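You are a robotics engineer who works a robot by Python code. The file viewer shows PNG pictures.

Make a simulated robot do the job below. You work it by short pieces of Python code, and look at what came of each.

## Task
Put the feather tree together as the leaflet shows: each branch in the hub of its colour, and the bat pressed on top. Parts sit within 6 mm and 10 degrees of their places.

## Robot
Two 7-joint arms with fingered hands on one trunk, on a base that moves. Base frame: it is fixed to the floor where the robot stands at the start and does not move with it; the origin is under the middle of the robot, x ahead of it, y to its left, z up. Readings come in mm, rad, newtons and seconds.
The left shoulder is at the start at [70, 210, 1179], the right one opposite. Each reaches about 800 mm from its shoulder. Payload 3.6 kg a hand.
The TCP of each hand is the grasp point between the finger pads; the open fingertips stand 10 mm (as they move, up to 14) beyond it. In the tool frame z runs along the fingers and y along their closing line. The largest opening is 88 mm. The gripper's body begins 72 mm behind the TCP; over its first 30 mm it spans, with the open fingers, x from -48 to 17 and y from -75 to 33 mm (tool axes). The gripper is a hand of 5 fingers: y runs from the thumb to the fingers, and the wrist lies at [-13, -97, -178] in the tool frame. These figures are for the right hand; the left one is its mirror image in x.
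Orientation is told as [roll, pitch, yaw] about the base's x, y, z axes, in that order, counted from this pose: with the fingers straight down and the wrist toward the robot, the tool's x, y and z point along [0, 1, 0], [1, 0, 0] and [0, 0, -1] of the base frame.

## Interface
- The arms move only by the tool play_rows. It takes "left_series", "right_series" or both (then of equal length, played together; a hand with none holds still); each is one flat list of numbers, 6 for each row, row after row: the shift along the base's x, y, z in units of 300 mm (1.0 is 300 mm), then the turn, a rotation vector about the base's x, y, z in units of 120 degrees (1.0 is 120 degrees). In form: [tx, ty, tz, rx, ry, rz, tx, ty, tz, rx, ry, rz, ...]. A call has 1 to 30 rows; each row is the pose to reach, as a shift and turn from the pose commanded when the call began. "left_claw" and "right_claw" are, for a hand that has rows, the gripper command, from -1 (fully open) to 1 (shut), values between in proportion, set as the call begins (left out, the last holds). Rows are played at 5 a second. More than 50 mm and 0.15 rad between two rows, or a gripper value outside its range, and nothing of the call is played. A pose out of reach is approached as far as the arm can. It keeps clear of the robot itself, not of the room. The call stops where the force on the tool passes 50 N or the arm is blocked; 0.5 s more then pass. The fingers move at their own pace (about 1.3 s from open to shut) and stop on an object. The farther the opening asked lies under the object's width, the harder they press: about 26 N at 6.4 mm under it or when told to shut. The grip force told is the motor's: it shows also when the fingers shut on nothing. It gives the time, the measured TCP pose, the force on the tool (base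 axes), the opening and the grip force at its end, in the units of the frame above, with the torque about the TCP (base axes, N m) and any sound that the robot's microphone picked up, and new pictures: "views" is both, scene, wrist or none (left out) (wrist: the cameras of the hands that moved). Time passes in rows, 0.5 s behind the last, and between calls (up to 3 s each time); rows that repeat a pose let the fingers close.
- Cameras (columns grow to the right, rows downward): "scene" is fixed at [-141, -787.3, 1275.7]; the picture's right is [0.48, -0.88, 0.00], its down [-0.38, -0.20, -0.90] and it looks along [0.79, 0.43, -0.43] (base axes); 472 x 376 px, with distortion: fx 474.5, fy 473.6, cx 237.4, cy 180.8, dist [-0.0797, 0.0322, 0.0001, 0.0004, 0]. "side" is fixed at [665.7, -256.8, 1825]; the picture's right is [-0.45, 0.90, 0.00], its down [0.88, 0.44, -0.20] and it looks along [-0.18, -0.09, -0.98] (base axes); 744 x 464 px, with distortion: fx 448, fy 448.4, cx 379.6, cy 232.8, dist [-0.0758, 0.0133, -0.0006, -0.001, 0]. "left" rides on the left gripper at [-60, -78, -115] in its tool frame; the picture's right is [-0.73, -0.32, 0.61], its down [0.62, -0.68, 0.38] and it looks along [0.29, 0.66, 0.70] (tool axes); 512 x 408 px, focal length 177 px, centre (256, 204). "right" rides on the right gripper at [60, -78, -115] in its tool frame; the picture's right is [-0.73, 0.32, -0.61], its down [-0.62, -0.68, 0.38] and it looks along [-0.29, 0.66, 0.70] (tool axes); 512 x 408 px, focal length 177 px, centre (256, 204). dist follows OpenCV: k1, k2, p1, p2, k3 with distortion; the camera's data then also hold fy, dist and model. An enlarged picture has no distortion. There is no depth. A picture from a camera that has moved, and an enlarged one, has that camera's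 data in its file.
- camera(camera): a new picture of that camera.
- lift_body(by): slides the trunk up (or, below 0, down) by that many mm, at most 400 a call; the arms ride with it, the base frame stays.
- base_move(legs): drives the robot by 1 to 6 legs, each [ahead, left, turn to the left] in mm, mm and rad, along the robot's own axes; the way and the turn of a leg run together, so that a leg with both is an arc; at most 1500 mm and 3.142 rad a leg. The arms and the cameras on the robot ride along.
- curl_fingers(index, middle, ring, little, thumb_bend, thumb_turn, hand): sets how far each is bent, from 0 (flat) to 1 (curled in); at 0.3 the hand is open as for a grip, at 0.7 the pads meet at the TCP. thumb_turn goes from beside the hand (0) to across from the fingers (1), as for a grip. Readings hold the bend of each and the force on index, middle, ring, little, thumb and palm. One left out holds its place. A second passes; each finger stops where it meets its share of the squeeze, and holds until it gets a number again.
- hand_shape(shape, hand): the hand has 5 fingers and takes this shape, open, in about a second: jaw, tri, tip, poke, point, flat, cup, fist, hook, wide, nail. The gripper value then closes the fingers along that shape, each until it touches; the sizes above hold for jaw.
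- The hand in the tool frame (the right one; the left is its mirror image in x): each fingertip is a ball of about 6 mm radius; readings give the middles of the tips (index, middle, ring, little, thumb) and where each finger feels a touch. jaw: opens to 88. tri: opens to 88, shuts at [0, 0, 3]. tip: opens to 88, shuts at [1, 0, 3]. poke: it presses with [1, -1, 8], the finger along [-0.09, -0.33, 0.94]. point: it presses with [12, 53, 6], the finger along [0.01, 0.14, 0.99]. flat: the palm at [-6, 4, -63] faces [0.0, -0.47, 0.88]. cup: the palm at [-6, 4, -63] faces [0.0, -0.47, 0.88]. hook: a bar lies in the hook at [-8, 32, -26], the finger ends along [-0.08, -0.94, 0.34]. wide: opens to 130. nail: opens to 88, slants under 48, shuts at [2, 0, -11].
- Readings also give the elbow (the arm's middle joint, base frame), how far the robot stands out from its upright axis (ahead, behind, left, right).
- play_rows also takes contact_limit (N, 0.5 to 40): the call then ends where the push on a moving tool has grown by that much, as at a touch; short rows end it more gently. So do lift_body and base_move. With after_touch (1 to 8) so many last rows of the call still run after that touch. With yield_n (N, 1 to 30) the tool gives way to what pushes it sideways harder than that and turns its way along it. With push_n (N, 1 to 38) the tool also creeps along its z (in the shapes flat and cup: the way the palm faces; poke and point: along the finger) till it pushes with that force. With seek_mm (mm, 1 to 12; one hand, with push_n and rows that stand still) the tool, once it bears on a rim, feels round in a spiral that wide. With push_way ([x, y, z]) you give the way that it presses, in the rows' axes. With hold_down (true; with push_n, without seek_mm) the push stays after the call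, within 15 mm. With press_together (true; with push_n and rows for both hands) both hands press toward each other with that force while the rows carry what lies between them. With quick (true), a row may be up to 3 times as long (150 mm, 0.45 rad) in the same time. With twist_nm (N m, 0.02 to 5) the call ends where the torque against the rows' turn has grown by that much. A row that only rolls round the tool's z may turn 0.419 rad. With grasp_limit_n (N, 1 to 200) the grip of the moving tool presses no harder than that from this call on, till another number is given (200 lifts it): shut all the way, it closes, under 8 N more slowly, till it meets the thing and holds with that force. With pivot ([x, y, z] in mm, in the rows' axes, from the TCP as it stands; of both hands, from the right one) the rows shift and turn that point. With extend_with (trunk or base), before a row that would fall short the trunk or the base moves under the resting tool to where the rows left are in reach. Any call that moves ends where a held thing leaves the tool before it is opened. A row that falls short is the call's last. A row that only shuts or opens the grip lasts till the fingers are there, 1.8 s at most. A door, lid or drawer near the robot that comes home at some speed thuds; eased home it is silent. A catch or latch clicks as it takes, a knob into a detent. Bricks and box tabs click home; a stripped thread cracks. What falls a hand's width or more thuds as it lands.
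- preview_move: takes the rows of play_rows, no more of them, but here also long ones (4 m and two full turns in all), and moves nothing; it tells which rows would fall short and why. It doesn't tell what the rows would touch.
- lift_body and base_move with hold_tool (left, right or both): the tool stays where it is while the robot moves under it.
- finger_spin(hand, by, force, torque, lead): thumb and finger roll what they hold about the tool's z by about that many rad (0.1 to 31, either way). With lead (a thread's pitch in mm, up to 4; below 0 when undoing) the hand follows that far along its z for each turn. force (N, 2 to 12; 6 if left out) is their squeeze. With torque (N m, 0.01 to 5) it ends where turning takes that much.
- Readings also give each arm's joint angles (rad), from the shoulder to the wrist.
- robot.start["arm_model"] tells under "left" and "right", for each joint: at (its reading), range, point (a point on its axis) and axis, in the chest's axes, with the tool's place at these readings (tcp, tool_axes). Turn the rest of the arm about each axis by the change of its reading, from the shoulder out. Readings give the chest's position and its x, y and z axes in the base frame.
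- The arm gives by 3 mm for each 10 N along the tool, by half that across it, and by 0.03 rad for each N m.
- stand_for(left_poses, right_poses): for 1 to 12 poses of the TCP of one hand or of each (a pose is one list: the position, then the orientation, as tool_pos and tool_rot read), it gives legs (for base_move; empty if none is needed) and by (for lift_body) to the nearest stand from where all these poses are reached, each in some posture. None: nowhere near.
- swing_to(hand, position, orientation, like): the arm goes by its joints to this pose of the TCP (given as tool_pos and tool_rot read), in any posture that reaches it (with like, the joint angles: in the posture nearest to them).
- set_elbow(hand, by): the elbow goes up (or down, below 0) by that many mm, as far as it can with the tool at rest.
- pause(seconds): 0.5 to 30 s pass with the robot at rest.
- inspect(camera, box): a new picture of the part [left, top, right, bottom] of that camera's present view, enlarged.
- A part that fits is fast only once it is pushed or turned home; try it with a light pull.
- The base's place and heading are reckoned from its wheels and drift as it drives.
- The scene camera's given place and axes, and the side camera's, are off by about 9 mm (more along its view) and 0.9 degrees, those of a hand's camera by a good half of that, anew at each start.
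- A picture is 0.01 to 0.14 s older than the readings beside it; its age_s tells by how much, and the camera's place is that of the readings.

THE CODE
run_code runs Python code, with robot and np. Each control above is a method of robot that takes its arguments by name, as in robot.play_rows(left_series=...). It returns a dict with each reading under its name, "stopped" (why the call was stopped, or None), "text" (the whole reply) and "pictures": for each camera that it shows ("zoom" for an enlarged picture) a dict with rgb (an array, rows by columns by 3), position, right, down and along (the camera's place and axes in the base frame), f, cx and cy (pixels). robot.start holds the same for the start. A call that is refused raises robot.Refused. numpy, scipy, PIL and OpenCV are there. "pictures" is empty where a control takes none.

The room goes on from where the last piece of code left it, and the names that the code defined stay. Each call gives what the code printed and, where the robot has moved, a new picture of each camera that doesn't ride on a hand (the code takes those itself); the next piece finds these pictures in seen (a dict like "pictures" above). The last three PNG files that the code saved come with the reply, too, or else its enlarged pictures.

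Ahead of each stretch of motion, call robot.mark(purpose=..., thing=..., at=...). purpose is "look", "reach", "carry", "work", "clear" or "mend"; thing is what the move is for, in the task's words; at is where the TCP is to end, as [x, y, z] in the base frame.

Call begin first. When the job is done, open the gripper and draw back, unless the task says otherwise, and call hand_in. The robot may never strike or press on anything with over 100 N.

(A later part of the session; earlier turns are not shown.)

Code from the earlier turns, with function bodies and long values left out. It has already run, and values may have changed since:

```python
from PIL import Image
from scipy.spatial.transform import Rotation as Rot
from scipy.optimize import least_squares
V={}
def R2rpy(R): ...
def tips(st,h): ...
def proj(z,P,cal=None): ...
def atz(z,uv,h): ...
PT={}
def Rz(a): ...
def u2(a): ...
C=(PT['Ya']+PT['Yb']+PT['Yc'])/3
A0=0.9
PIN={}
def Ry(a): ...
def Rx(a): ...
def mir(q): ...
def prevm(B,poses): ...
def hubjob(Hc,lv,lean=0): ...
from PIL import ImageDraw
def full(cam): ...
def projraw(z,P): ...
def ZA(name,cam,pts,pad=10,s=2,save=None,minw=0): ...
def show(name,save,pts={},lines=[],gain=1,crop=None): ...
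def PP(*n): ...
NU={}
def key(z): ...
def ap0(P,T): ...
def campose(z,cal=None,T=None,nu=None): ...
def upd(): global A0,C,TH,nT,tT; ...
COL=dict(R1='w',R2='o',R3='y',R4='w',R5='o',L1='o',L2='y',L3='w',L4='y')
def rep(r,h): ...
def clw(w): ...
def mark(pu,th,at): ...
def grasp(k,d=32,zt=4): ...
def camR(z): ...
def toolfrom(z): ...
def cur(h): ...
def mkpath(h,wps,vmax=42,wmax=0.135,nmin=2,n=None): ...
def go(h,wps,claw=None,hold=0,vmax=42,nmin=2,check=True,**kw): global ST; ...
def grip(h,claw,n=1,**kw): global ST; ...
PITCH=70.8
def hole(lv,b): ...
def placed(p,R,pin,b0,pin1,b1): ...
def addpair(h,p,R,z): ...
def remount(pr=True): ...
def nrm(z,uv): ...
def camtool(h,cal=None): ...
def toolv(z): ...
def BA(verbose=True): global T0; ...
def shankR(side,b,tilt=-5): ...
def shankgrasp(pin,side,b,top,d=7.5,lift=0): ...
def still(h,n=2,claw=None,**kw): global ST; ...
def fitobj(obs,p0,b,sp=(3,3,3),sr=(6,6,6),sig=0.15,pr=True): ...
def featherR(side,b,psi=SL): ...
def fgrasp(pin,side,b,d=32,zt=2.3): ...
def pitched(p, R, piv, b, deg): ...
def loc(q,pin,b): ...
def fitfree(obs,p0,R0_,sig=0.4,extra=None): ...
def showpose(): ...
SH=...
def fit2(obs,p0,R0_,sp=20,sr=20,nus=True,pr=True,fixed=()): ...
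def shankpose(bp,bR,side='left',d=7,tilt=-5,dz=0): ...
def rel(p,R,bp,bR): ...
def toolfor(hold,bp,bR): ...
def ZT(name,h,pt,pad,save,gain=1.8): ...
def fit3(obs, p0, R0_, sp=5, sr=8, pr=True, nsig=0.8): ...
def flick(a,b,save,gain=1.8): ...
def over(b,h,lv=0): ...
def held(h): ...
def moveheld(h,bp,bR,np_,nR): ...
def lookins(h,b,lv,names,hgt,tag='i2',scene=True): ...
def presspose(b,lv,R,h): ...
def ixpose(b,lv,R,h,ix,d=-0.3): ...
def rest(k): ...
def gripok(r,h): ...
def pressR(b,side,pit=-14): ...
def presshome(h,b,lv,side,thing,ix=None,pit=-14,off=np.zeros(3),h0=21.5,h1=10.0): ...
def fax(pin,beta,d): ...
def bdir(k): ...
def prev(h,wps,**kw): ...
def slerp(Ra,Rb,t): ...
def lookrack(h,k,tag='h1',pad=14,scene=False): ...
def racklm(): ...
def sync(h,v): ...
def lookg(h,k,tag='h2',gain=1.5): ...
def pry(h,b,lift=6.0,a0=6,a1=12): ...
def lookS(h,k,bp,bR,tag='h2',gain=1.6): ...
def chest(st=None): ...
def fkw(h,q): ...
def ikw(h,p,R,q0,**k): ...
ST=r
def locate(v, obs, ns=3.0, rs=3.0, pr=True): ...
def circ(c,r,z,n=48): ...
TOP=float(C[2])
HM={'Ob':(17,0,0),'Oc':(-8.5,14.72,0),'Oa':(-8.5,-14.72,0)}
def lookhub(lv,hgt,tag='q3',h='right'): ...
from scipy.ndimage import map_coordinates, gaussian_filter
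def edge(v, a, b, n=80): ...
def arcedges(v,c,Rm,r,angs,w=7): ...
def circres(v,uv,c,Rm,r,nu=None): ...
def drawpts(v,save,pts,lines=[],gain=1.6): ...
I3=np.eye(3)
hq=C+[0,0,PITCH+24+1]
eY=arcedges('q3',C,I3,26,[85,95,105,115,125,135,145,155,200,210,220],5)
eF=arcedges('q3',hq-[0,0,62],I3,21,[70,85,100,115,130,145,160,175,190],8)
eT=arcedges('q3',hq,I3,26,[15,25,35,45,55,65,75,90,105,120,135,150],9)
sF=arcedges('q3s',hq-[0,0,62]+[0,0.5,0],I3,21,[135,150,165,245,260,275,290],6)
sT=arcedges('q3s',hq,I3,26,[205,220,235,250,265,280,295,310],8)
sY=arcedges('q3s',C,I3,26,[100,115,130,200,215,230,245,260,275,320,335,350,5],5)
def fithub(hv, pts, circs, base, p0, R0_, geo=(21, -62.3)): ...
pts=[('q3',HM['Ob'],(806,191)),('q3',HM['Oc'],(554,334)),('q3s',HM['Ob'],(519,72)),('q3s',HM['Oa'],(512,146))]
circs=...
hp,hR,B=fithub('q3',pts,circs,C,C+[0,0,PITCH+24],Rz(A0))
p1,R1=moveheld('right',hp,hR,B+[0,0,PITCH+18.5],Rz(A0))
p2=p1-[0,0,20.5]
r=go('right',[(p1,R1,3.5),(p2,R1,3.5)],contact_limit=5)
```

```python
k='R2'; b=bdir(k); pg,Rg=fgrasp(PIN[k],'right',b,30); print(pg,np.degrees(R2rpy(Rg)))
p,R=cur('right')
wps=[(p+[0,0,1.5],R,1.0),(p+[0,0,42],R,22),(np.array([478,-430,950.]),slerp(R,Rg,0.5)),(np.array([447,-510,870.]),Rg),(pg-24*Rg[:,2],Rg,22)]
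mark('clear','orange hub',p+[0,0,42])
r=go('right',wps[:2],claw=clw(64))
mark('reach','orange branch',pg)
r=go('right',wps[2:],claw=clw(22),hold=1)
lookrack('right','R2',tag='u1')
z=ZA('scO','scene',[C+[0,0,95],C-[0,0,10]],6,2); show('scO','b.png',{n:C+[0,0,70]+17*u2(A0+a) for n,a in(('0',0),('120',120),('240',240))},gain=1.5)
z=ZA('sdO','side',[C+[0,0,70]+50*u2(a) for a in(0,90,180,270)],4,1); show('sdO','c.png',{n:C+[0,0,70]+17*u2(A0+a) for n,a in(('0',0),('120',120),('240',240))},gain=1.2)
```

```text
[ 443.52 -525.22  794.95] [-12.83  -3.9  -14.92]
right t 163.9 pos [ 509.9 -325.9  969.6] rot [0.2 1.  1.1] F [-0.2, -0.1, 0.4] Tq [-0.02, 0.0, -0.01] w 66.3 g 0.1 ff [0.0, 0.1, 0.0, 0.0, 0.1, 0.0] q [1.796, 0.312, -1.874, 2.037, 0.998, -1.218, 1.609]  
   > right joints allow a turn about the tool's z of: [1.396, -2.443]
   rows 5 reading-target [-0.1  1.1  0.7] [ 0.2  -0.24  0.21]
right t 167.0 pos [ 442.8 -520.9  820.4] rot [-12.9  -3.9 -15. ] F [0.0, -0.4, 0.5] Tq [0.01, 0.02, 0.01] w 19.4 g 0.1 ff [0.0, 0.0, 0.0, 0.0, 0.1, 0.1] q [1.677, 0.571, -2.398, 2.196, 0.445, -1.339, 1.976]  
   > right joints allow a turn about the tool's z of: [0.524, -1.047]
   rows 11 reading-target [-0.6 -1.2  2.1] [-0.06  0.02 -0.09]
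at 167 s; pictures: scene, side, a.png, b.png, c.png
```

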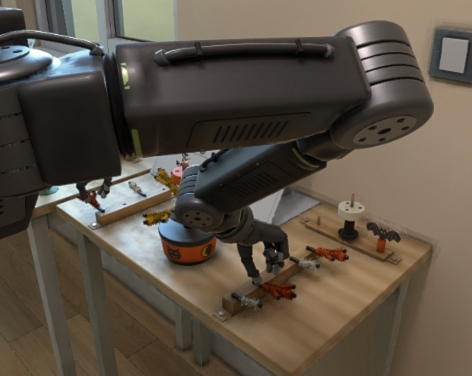

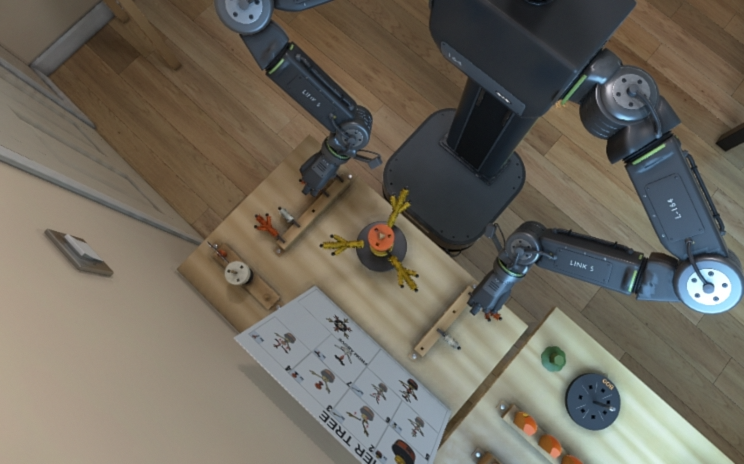

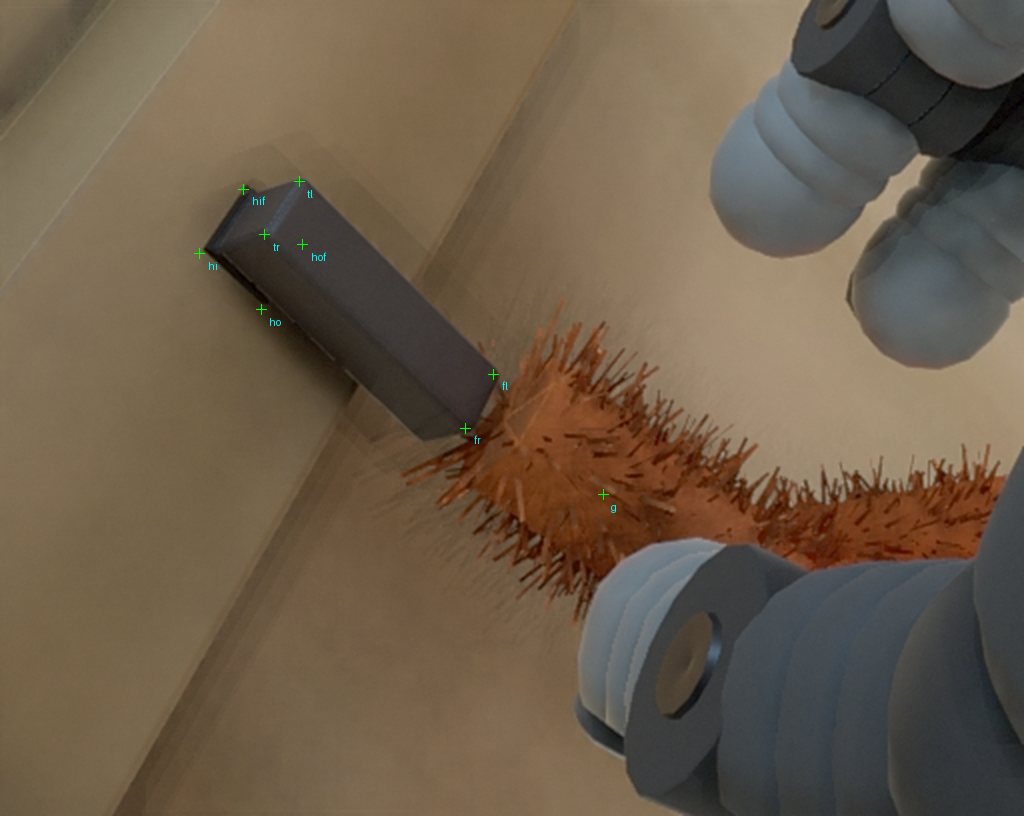

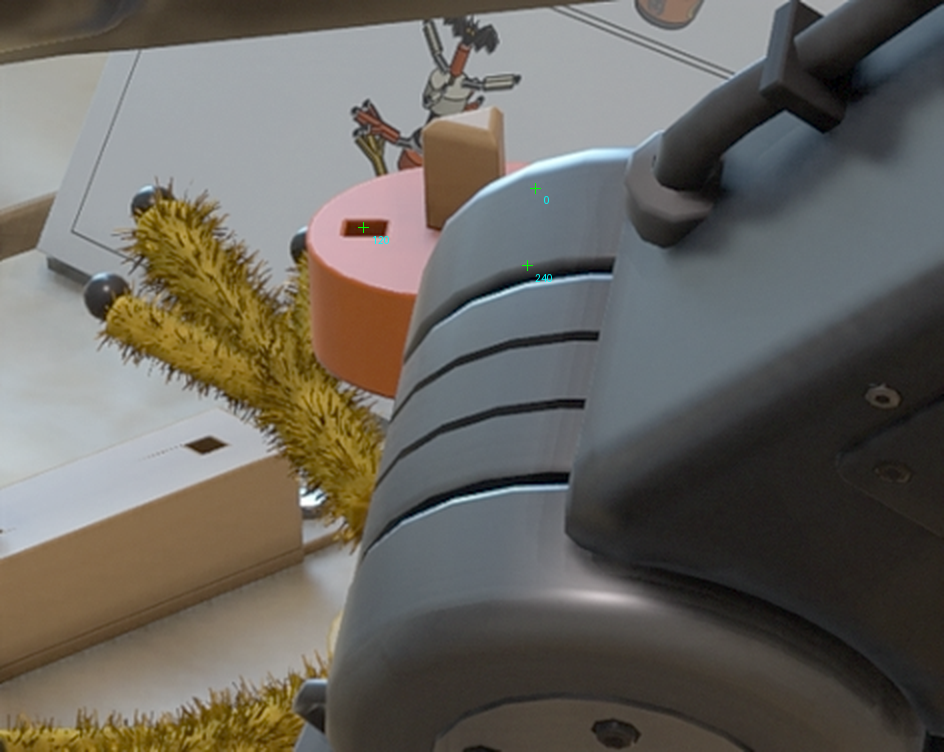

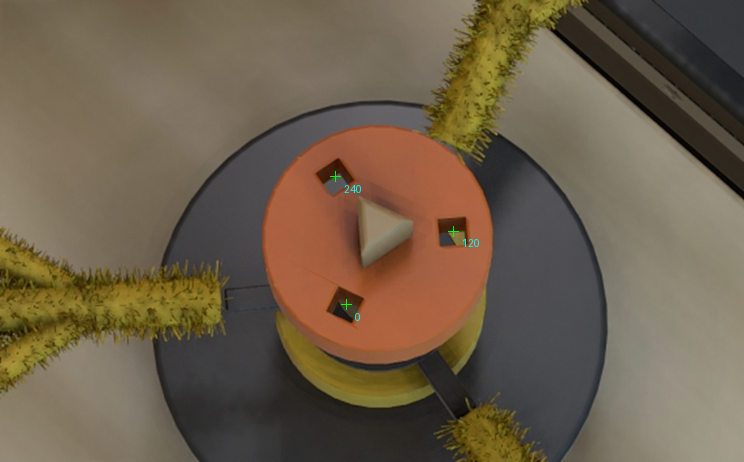

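```python
PITCH=70.0
CO=np.mean([atz('sdO',uv,TOP+70) for uv in((335,177),(453,232),(346,305))],0); print(CO-C)
pt,Rt=locate('u1',[('R2hi',(204,250)),('R2hif',(247,186))],ns=1.2,rs=1.5)
sync('right','u1')
r=go('right',[(pg-9*Rg[:,2],Rg,10),(pg,Rg,6)],hold=1)
lookg('right','R2')
t=tips(ST,'right'); ZA('h2s','scene',[t[0],t[1],t[4],PT['R2hi'],PT['R2t']],5,2); pt,Rt=toolv(V['h2']); tt=pt+np.array(ST['right_fingertips'])@Rt.T
show('h2s','b.png',{'I':tt[0],'M':tt[1],'T':tt[4],'g':fax(PIN[k],b,30)},gain=1.7)
```

```text
[ 0.16 -0.1  70.  ]
nu [-0.2  0.2 -0.1 -0.1 -0.1 -0. ] res [-0.1  0.1  0.1 -0.1] tool [ 442.74 -520.79  819.33]
right t 168.3 pos [ 445.3 -523.5  794.4] rot [-12.9  -3.9 -15. ] F [-0.1, 0.6, 0.4] Tq [-0.03, 0.01, -0.05] w 19.4 g 0.1 ff [0.0, 0.0, 0.0, 0.0, 0.0, 0.0] q [1.604, 0.562, -2.409, 2.129, 0.386, -1.316, 1.99]  
   > right joints allow a turn about the tool's z of: [0.349, -1.047]
   rows 6 reading-target [ 1.8  1.7 -0.5] [-0.06  0.02 -0.09]
I [23.27 18.79  0.05] above feather axis -2.8
M [36.91 18.71  2.75] above feather axis -3.3
T [ 30.39 -16.3    0.17] above feather axis -4.3
at 168 s; pictures: scene, side, a.png, b.png
```

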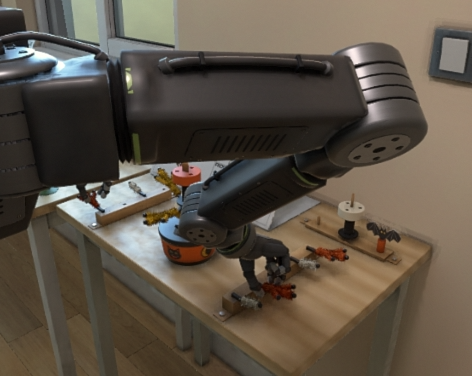

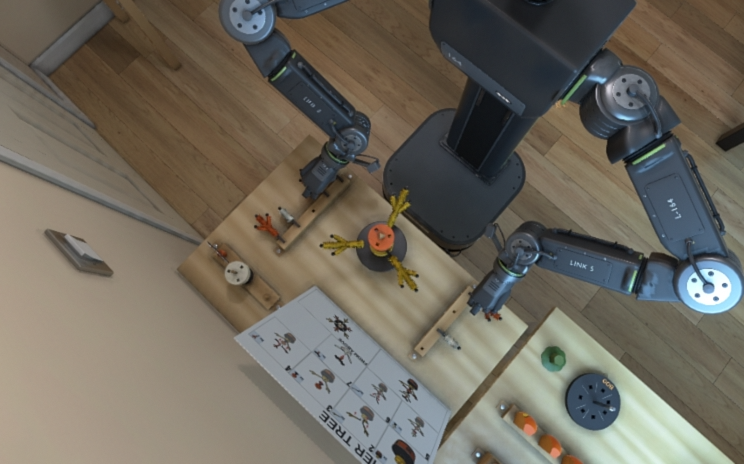

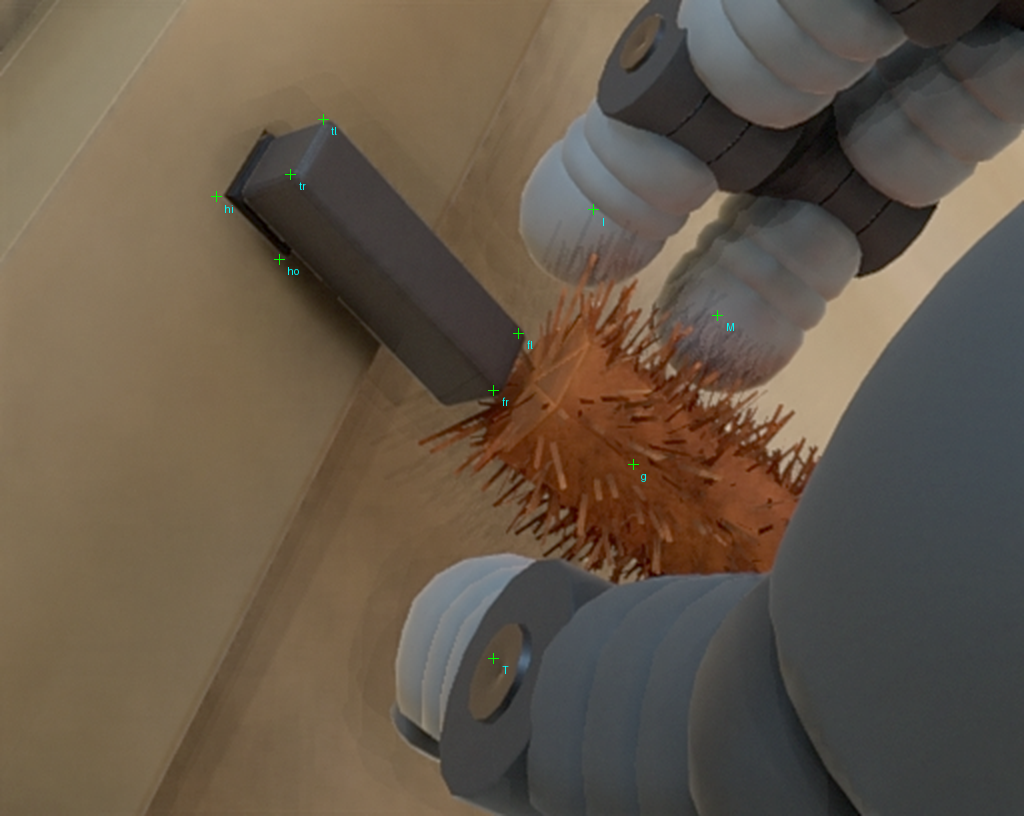

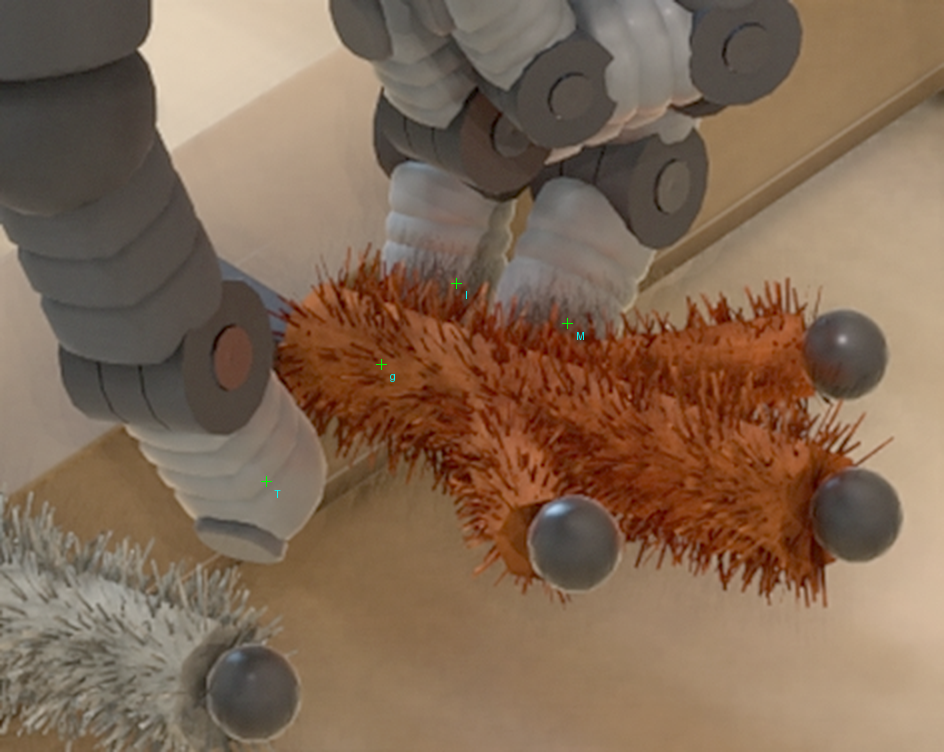

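```python
print(ST['right_fingertips'])
pt,Rt=locate('h2',[('R2hi',(225,194)),('R2hif',(267,130)),('R2ho',(286,255))],ns=1.2,rs=1.5)
tt=pt+np.array(ST['right_fingertips'])@Rt.T
for i,n in((0,'I'),(1,'M'),(4,'T')):
    l=loc(tt[i],PIN[k],b); print(n,l,round(l[2]-(5+(l[0]-32.5)*.228),1))
sync('right','h2'); p,R=cur('right'); p1=p-0.8*u2(b+90)+[0,0,3.2]
mark('work','orange branch',p1+[0,0,8])
r=go('right',[(p1,R,2)],nmin=2,claw=clw(18))
r=still('right',2,claw=1,grasp_limit_n=12); gripok(r,'right')
```

```text
[[7.0, 17.2, 3.5], [-6.9, 17.1, 3.9], [-20.8, -5.4, -45.7], [-30.0, -7.0, -51.7], [0.0, -17.9, 2.6]]
nu [-0.4  0.1 -0.5 -0.  -0.1 -0. ] res [-0.1  0.2 -0.4 -0.8  0.4  0.6] tool [ 444.58 -525.2   792.04]
I [22.89 18.26 -0.07] -2.9
M [36.53 18.18  2.63] -3.3
T [ 30.02 -16.83   0.05] -4.4
right t 169.1 pos [ 443.9 -523.7  796.1] rot [-12.9  -3.9 -15. ] F [-0.1, 0.9, -0.2] Tq [0.04, 0.0, -0.04] w 16.4 g 0.0 ff [0.0, 0.0, 0.0, 0.0, 0.0, 0.0] q [1.609, 0.565, -2.405, 2.142, 0.389, -1.323, 1.988]  
   > right joints allow a turn about the tool's z of: [0.349, -1.047]
   rows 2 reading-target [0.1 1.3 0.9] [-0.06  0.02 -0.09]
right t 170.6 pos [ 444.3 -523.8  796.2] rot [-12.9  -3.9 -15. ] F [0.5, -1.3, -0.2] Tq [0.0, 0.01, 0.03] w 6.6 g 11.8 ff [5.7, 4.1, 0.0, 0.1, 9.7, 0.0] q [1.611, 0.567, -2.405, 2.142, 0.389, -1.321, 1.986]  
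   > right joints allow a turn about the tool's z of: [0.349, -1.047]
   tips [[6.6, 8.4, 3.3], [-6.9, 8.6, 2.9], [-20.8, -7.5, -52.5], [-30.5, -6.0, -57.0], [0.3, -10.2, 2.3]] touch [[7.5, 4.7, 3.3], [-7.3, 5.3, 2.8], None, None, [0.0, -5.5, 2.0]] meanF [0.55, -0.16, 0.2]
touch-tip z [0.0, -0.1, -0.3]
at 171 s; pictures: scene, side
```

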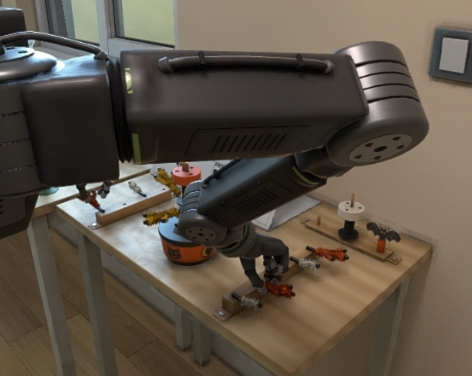

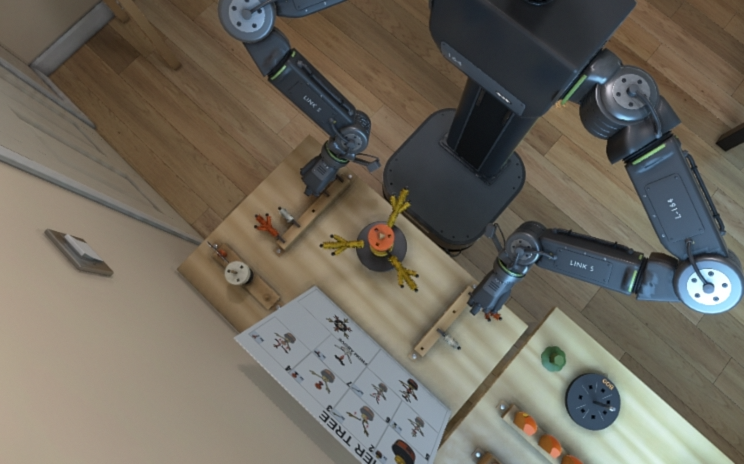

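```python
r=pry('right',b,lift=8.0); gripok(r,'right')
def lookpin(h,k,up,tag='h2',scene=True):
    b=bdir(k); t=tips(ST,h); bp,bR=rest(k); bp=bp+[0,0,up]
    z=ZA(tag,h,[PT[k+'hi'],PT[k+'hif'],bp+bR@[26,0,3],t[0],t[1],t[4]],12,2)
    show(tag,'a.png',{n:PT[k+n] for n in('hi','ho','hif')}|{n:bp+bR@SH[n] for n in('tl','tr','fl','fr')},gain=1.7)
    if scene:
        ZA(tag+'s','scene',[t[0],t[1],t[4],PT[k+'hi'],PT[k+'t']+[0,0,up]],6,2)
        show(tag+'s','b.png',{n:PT[k+n] for n in('hi','ho')}|{n:bp+bR@SH[n] for n in('tl','tr','fl','fr')}|{'t':PT[k+'t']+[0,0,up]},gain=1.7)
lookpin('right',k,8)
```

```text
right t 172.7 pos [ 443.1 -524.8  805.8] rot [ -0.9  -3.7 -15.8] F [0.2, -1.7, 0.6] Tq [-0.04, 0.0, 0.02] w 6.5 g 12.2 ff [4.4, 4.4, 0.0, 0.0, 9.1, 0.0] q [1.489, 0.82, -2.224, 2.189, 0.269, -1.171, 1.897]  
   > right joints allow a turn about the tool's z of: [1.222, -1.047]
   rows 8 reading-target [-0.6  0.7  2.5] [ 0.02  0.28 -0.  ]
touch-tip z [1.0, -1.6, 0.2]
at 173 s; pictures: scene, side, a.png, b.png
```

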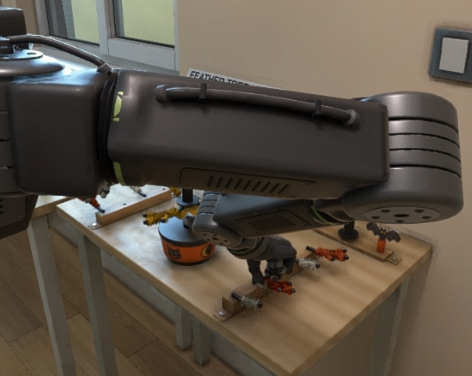

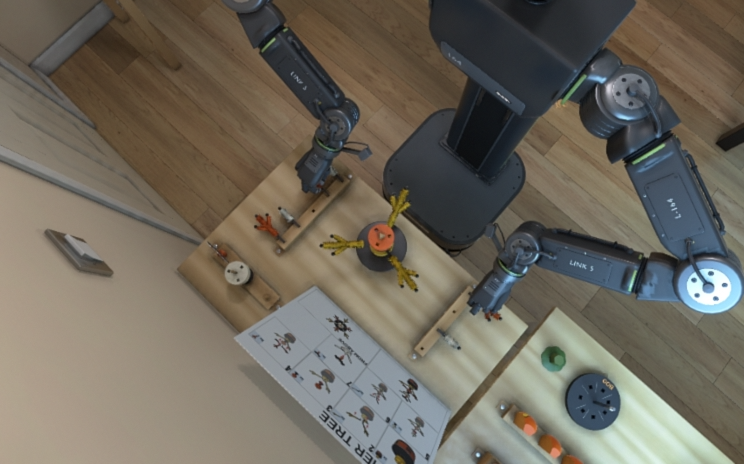

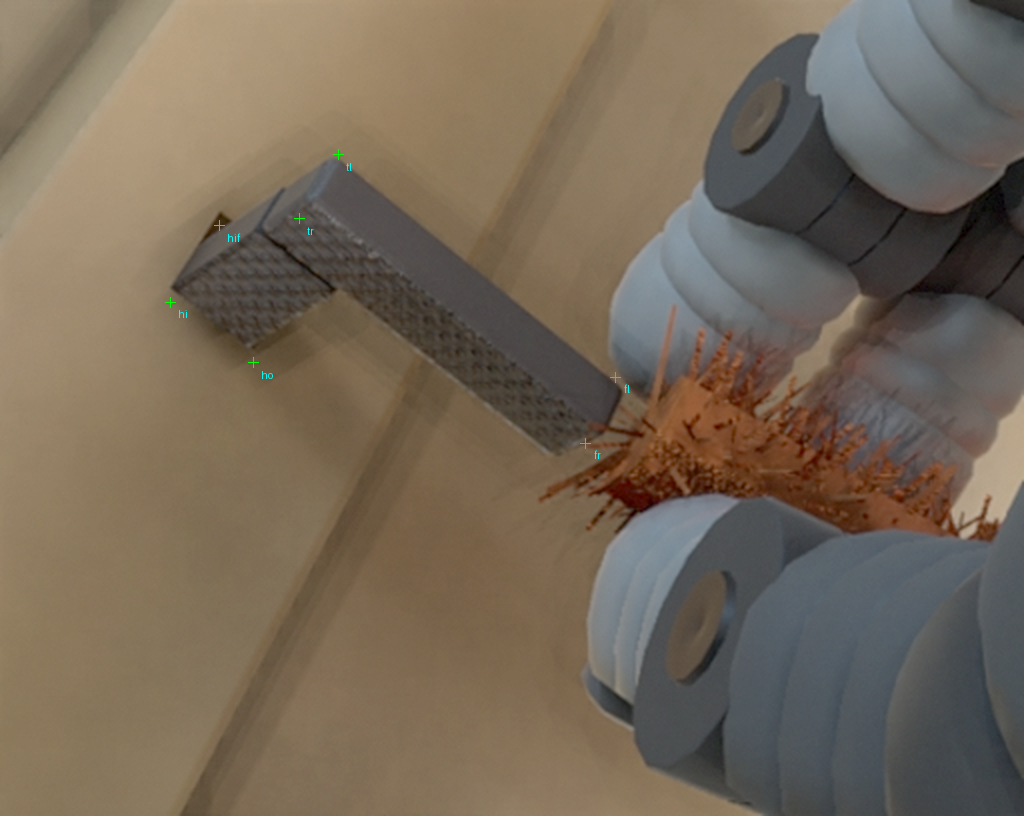

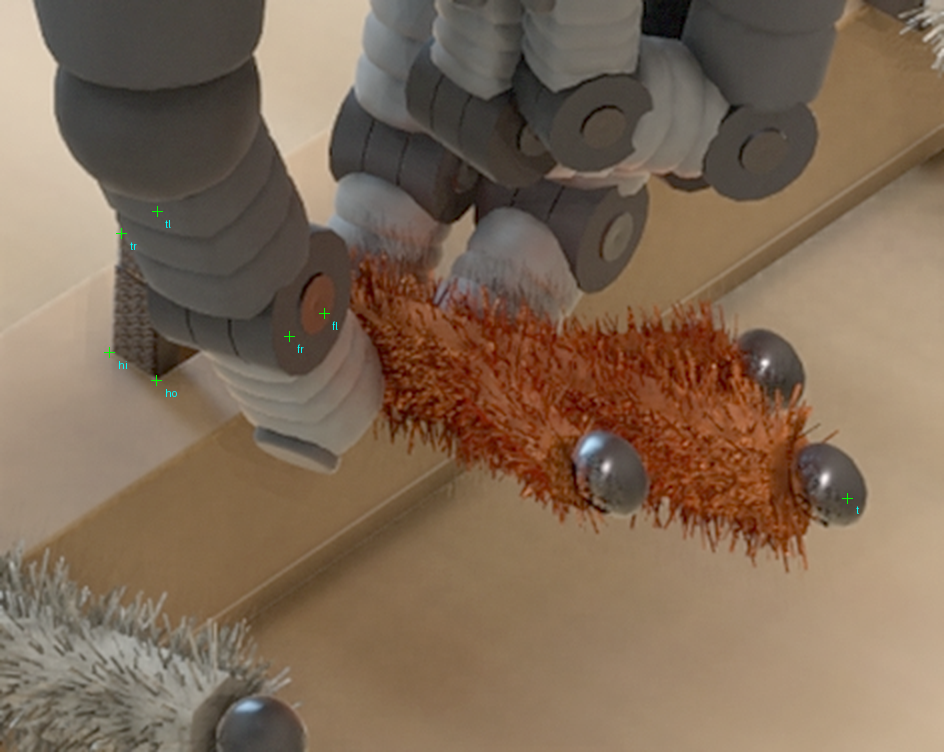

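```python
pt,Rt=locate('h2',[('R2hi',(171,290)),('R2hif',(221,211)),('R2ho',(250,349))],ns=1.2,rs=1.5)
sync('right','h2')
def toshank(h,k,side,up,pit=3.0,d=6.3):
    b=bdir(k); bp=np.r_[PIN[k][:2],PIN[k][2]+0.3+up]+0.4*u2(b); bR=Rz(b)@Ry(pit)
    ps,Rs=shankpose(bp+[0,0,0.6],bR,side,d,-4); p,R=cur(h)
    mark('reach',{'o':'orange','w':'white','y':'yellow'}[COL[k][0]]+' branch',ps)
    go(h,[(p+[0,0,0.1],R,0.1),(ps,Rs,10)],claw=clw(17),hold=1); return bp,bR
print(COL)
bp,bR=toshank('right',k,'right',7.2)
lookpin('right',k,7.2)
```

```text
nu [ 0.   0.8 -0.1 -0.2 -0.  -0.1] res [-0.3 -0.4 -0.6  0.5  0.9  0.1] tool [ 442.74 -524.88  804.57]
{'R1': 'w', 'R2': 'o', 'R3': 'y', 'R4': 'w', 'R5': 'o', 'L1': 'o', 'L2': 'y', 'L3': 'w', 'L4': 'y'}
right t 175.1 pos [ 449.1 -501.9  799.3] rot [  2.8  -3.7 -16. ] F [1.2, -0.3, 0.1] Tq [-0.01, 0.0, 0.0] w 17.9 g 0.0 ff [0.0, 0.0, 0.0, 0.1, 0.0, 0.0] q [1.435, 0.785, -2.185, 2.162, 0.239, -1.15, 1.948]  
   > right joints allow a turn about the tool's z of: [1.222, -6.109]
   rows 6 reading-target [-0.6  1.5  1.2] [-0.17  0.33  0.02]
at 175 s; pictures: scene, side, a.png, b.png
```

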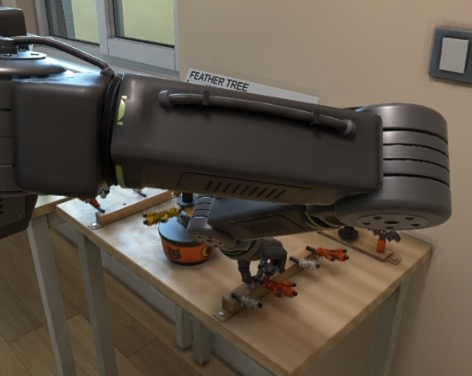

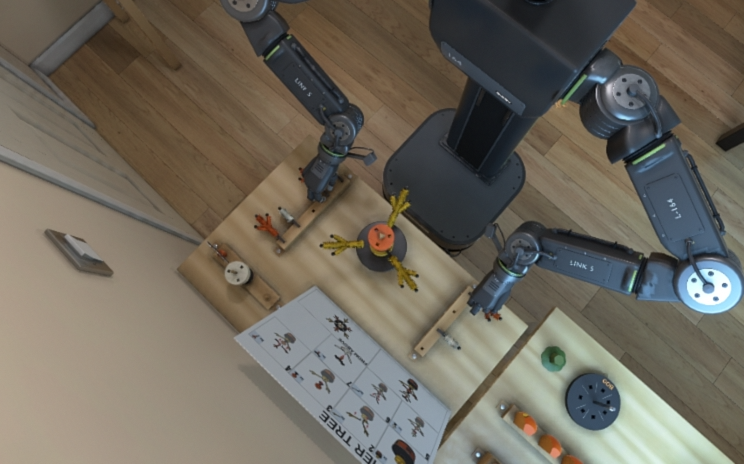

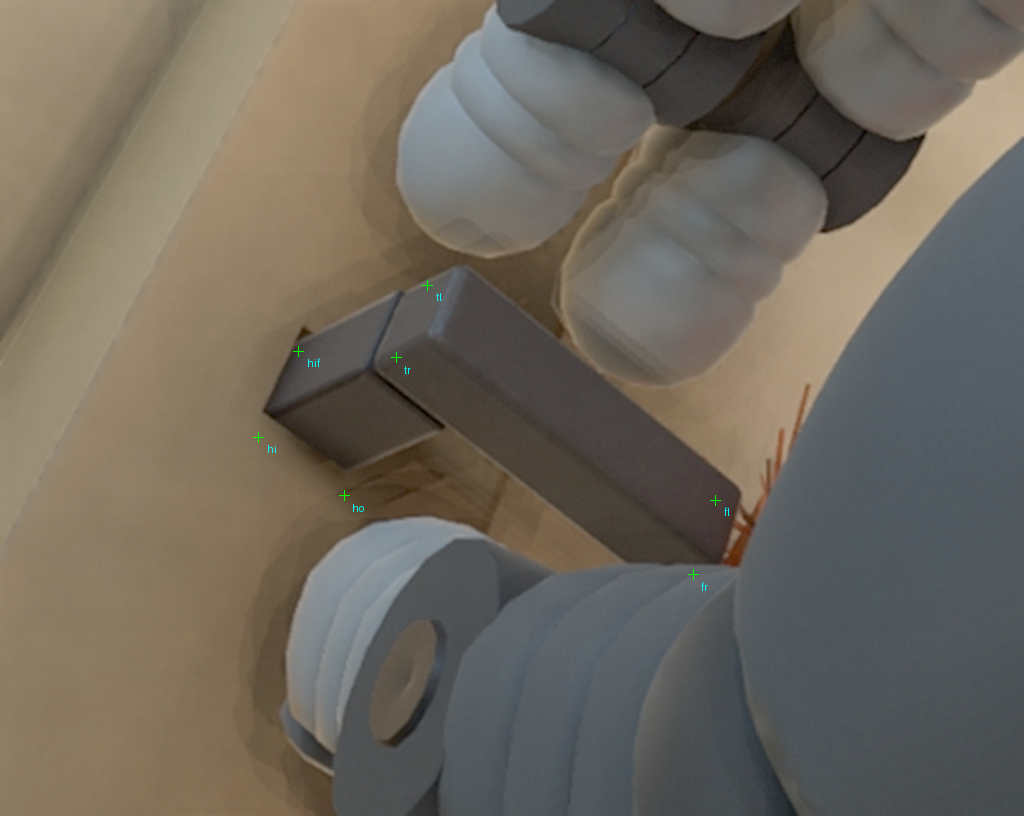

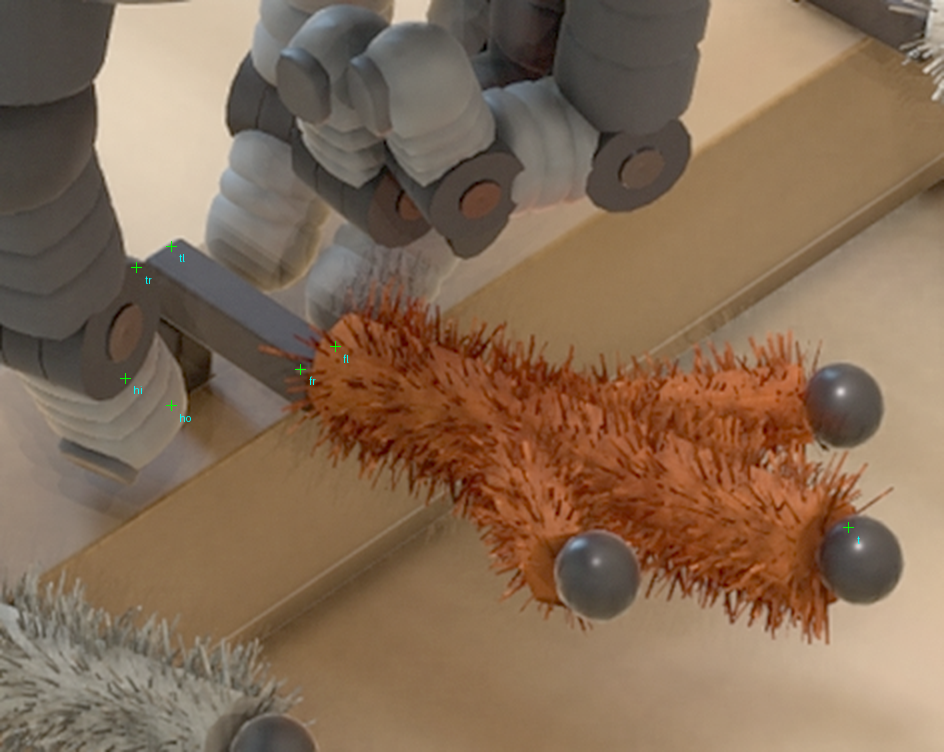

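```python
def rest(k): return PIN[k]+[0,0,0.3],Rz(bdir(k))@Ry(1.6)
bp0,bR0=rest('R2'); OBD={n:tuple(bR0.T@(PT['R2'+m]-bp0)) for n,m in(('t','t'),('r','n'),('l','f'))}
bp0,bR0=rest('R4'); WBD=tuple(bR0.T@(PT['R4t']-bp0)); print(OBD,WBD)
obs=[('h2','R2hi',(263,411),0.25),('h2','R2hif',(303,327),0.25),('h2','R2ho',(345,469),0.25),('h2','tl',(464,266)),('h2','tr',(434,337)),('h2','fl',(740,492),0.3),('h2','jl',(400,291)),('h2','jr',(371,367)),('h2','jor',(443,427)),
('h2s','tl',(177,240),0.3),('h2s',OBD['t'],(861,560),0.3),('h2s',OBD['r'],(598,575),0.3),('h2s',OBD['l'],(845,404),0.3)]
bp,bR=fit2(obs,bp,bR)
def padrep(h,v,k,bp,bR):
    print('raise',loc(bp,PIN[k]+[0,0,0.3],bdir(k)))
    p,R=toolv(V[v]); tt=p+np.array(ST[h+'_fingertips'])@R.T
    for i,n in((0,'I'),(1,'M'),(4,'T')): print(n,(bR.T@(tt[i]-bp)).round(1))
padrep('right','h2',k,bp,bR)
sync('right','h2'); ps,Rs=shankpose(bp+[0,0,0.6],bR,'right',6.5,-4); print(ps-cur('right')[0],Rot.from_matrix(Rs@cur('right')[1].T).as_rotvec(degrees=True))
```

```text
{'t': (np.float64(84.26714042227016), np.float64(2.221246966667318e-14), np.float64(20.260776022981073)), 'r': (np.float64(68.09072255748238), np.float64(-19.00045537161114), np.float64(18.127832260934184)), 'l': (np.float64(68.03519695725713), np.float64(19.215170179353972), np.float64(18.070730307271717))} (np.float64(58.14213206517791), np.float64(7.516475530197068e-15), np.float64(13.628737245813031))
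origin [ 450.81 -497.64  797.92] yaw,pitch(tip down),roll [-105.86    4.76   -1.66] sd [0.24 0.18 0.32 0.68 0.31 0.29] 
  res/sig [-0.2  0.1 -0.1 -0.3  0.7  0.3 -0.6 -0.  -0.3  0.2 -0.5 -0.4  0.9  0.7  0.1  0.4 -0.1 -0.7 -0.4 -0.6  0.2 -0.  -1.1 -0.   1.6  0.1]
raise [ 0.97 -0.66  9.34]
I [-0.4 13.7 -2.8]
M [14.3 15.  -2.9]
T [  6.2 -13.8  -4.6]
[-0.34 -0.7   3.37] [2.15 1.12 0.06]
at 175 s; pictures: none, as the robot has not moved
```

```python
r=go('right',[(ps+[0,0,0.6],Rs,2)],nmin=2,claw=clw(12))
r=still('right',3,claw=1,grasp_limit_n=8); gripok(r,'right')
lookpin('right',k,9.3)
```

```text
right t 176.1 pos [ 449.5 -503.3  803.1] rot [  4.9  -2.5 -16.1] F [-0.8, 0.6, 0.2] Tq [0.03, -0.02, -0.02] w 11.2 g 0.1 ff [0.1, 0.0, 0.0, 0.1, 0.1, 0.0] q [1.449, 0.815, -2.176, 2.164, 0.271, -1.096, 1.936]  
   > right joints allow a turn about the tool's z of: [1.222, -6.109]
   rows 4 reading-target [0.6 0.7 2.4] [ 0.1  -0.23 -0.03]
right t 177.7 pos [ 449.6 -503.3  802.9] rot [  5.   -2.4 -16.2] F [0.3, -1.1, -0.2] Tq [-0.01, 0.03, 0.01] w 2.9 g 8.1 ff [3.4, 3.1, 0.0, 0.1, 6.5, 0.1] q [1.449, 0.815, -2.176, 2.164, 0.271, -1.094, 1.936]  
   > right joints allow a turn about the tool's z of: [1.222, -6.109]
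   tips [[7.9, 5.6, 3.7], [-7.6, 6.0, 3.6], [-21.1, -5.6, -51.1], [-29.5, -6.2, -57.0], [0.3, -6.3, 1.9]] touch [[8.0, 2.4, 2.3], [-8.1, 2.4, 3.4], None, None, [-0.1, -2.3, 1.6]] meanF [0.36, 0.03, 0.21]
touch-tip z [-1.4, -0.2, -0.3]
at 178 s; pictures: scene, side, a.png, b.png
```

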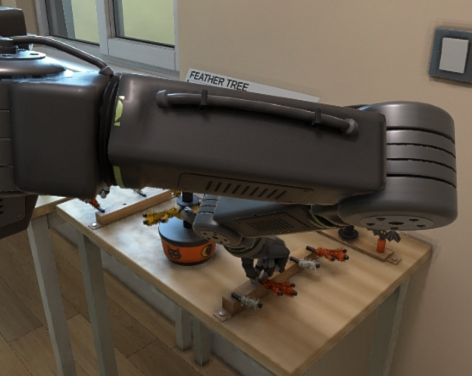

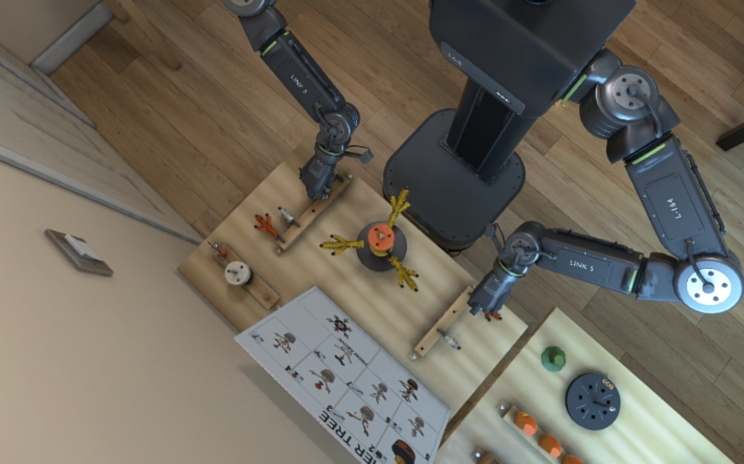

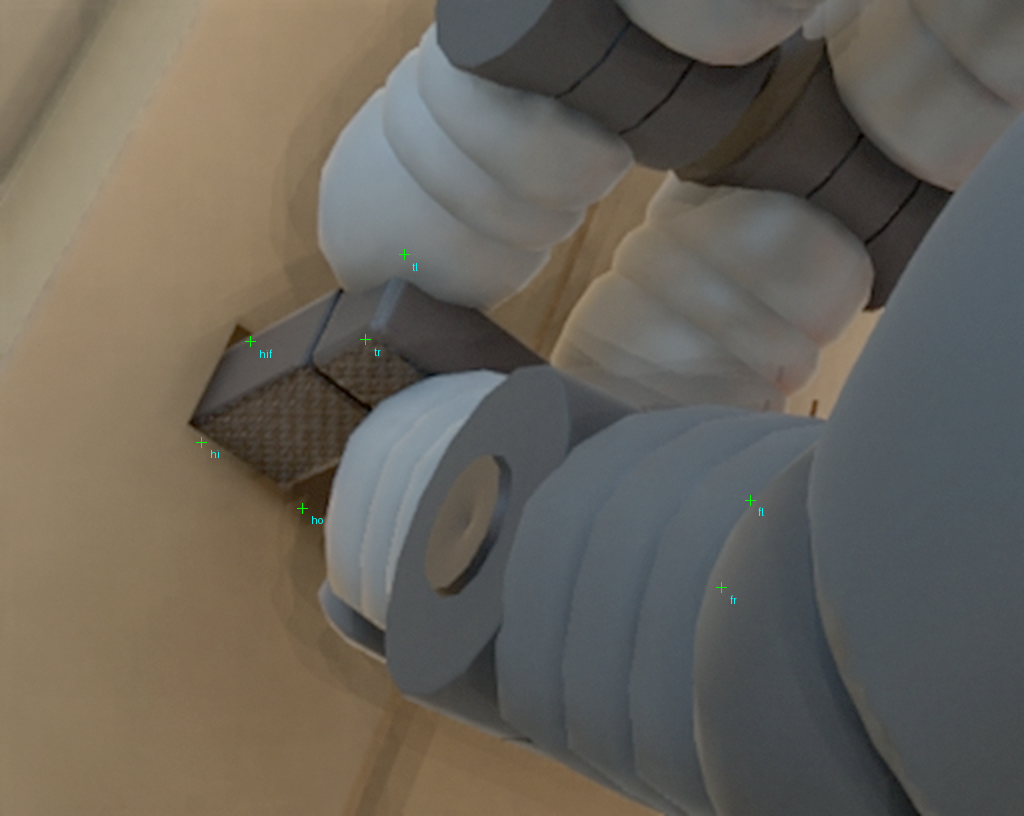

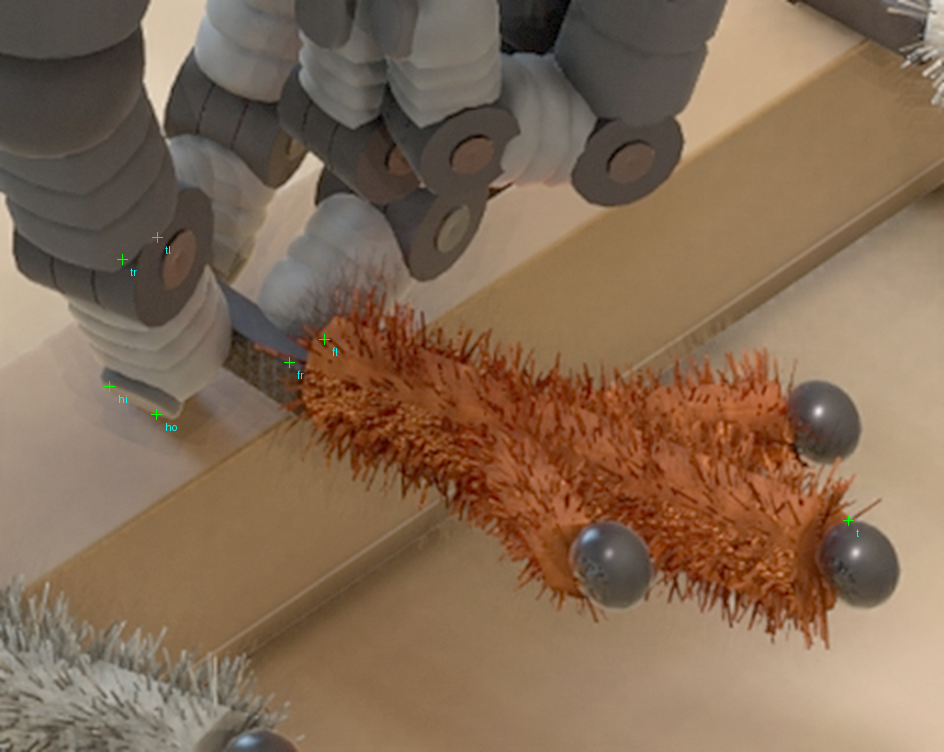

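```python
pt,Rt=locate('h2',[('R2hi',(189,425)),('R2hif',(238,323)),('R2ho',(289,490))],ns=1.2,rs=1.5)
padrep('right','h2',k,bp,bR); sync('right','h2')
p,R=cur('right'); HOLD=rel(p,R,bp,bR)
bo=-120+A0
pf,Rf=toolfor(HOLD,over(bo,7,1),Rz(bo)); print(pf,np.degrees(R2rpy(Rf)))
mark('carry','orange branch',pf-[0,0,17])
wps=[(p+[0,0,5],R,3),(p+[0,0,13],R,5),(p+[3,10,60],slerp(R,Rf,0.15),25),(np.array([474,-420,945.]),slerp(R,Rf,0.7),35),(pf+[-5,-14,12],Rf,30),(pf,Rf,10)]
r=go('right',wps,hold=1); gripok(r,'right')
for n,a in(('Pa',0),('Pb',120),('Pc',-120)): PT[n]=CO+17*u2(A0+a)
def lookin2(h,b,lv,hgt,beads,tag='i2',side=True,holes=('Pa','Pb','Pc')):
    bq,bRq=over(b,hgt,lv),Rz(b); base=C+[0,0,PITCH*lv]
    ZA(tag,h,[PT[k] for k in holes]+[bq+[0,0,3]],10,2)
    nar=np.array([1,.63,1]); M={k:bq+bRq@(np.array(SH[k])*nar) for k in('tl','tr','pl','pr')}
    show(tag,'a.png',M|{k:PT[k] for k in holes},gain=1.6)
    ZA(tag+'s','scene',[bq+[0,0,-14]],13,2); show(tag+'s','b.png',M|{k:PT[k] for k in holes},gain=1.6)
    if side:
        ZA(tag+'t','side',[bq+bRq@np.array(v) for v in beads]+[base],14,1); show(tag+'t','c.png',{str(i):bq+bRq@(np.array(v)*nar) for i,v in enumerate(beads)},gain=1.2)
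    return bq,bRq
bq,bRq=lookin2('right',bo,1,7,list(OBD.values()))
```

```text
nu [ 0.6  0.9 -0.1 -0.2  0.1 -0.1] res [-0.1 -0.2 -0.   0.3  0.2  0. ] tool [ 449.75 -503.82  801.22]
raise [ 0.97 -0.66  9.34]
I [-2.   6.4  0.6]
M [13.5  6.8  0.6]
T [ 5.6 -5.6  1.5]
[ 498.74 -346.15  965.14] [ -0.   -4.  -28.8]
right t 181.7 pos [ 498.7 -345.2  965. ] rot [  0.1  -3.9 -28.7] F [0.1, -0.3, 0.3] Tq [-0.03, 0.03, 0.02] w 1.4 g 8.1 ff [3.3, 3.1, 0.1, 0.0, 6.4, 0.0] q [2.115, 0.033, -2.166, 2.049, 1.204, -1.258, 2.309]  
   > right joints allow a turn about the tool's z of: [1.047, -1.396]
   rows 16 reading-target [-0.   1.  -0.1] [0.15 0.04 0.1 ]
touch-tip z [-0.5, -0.4, -0.1]
at 182 s; pictures: scene, side, a.png, b.png, c.png
```

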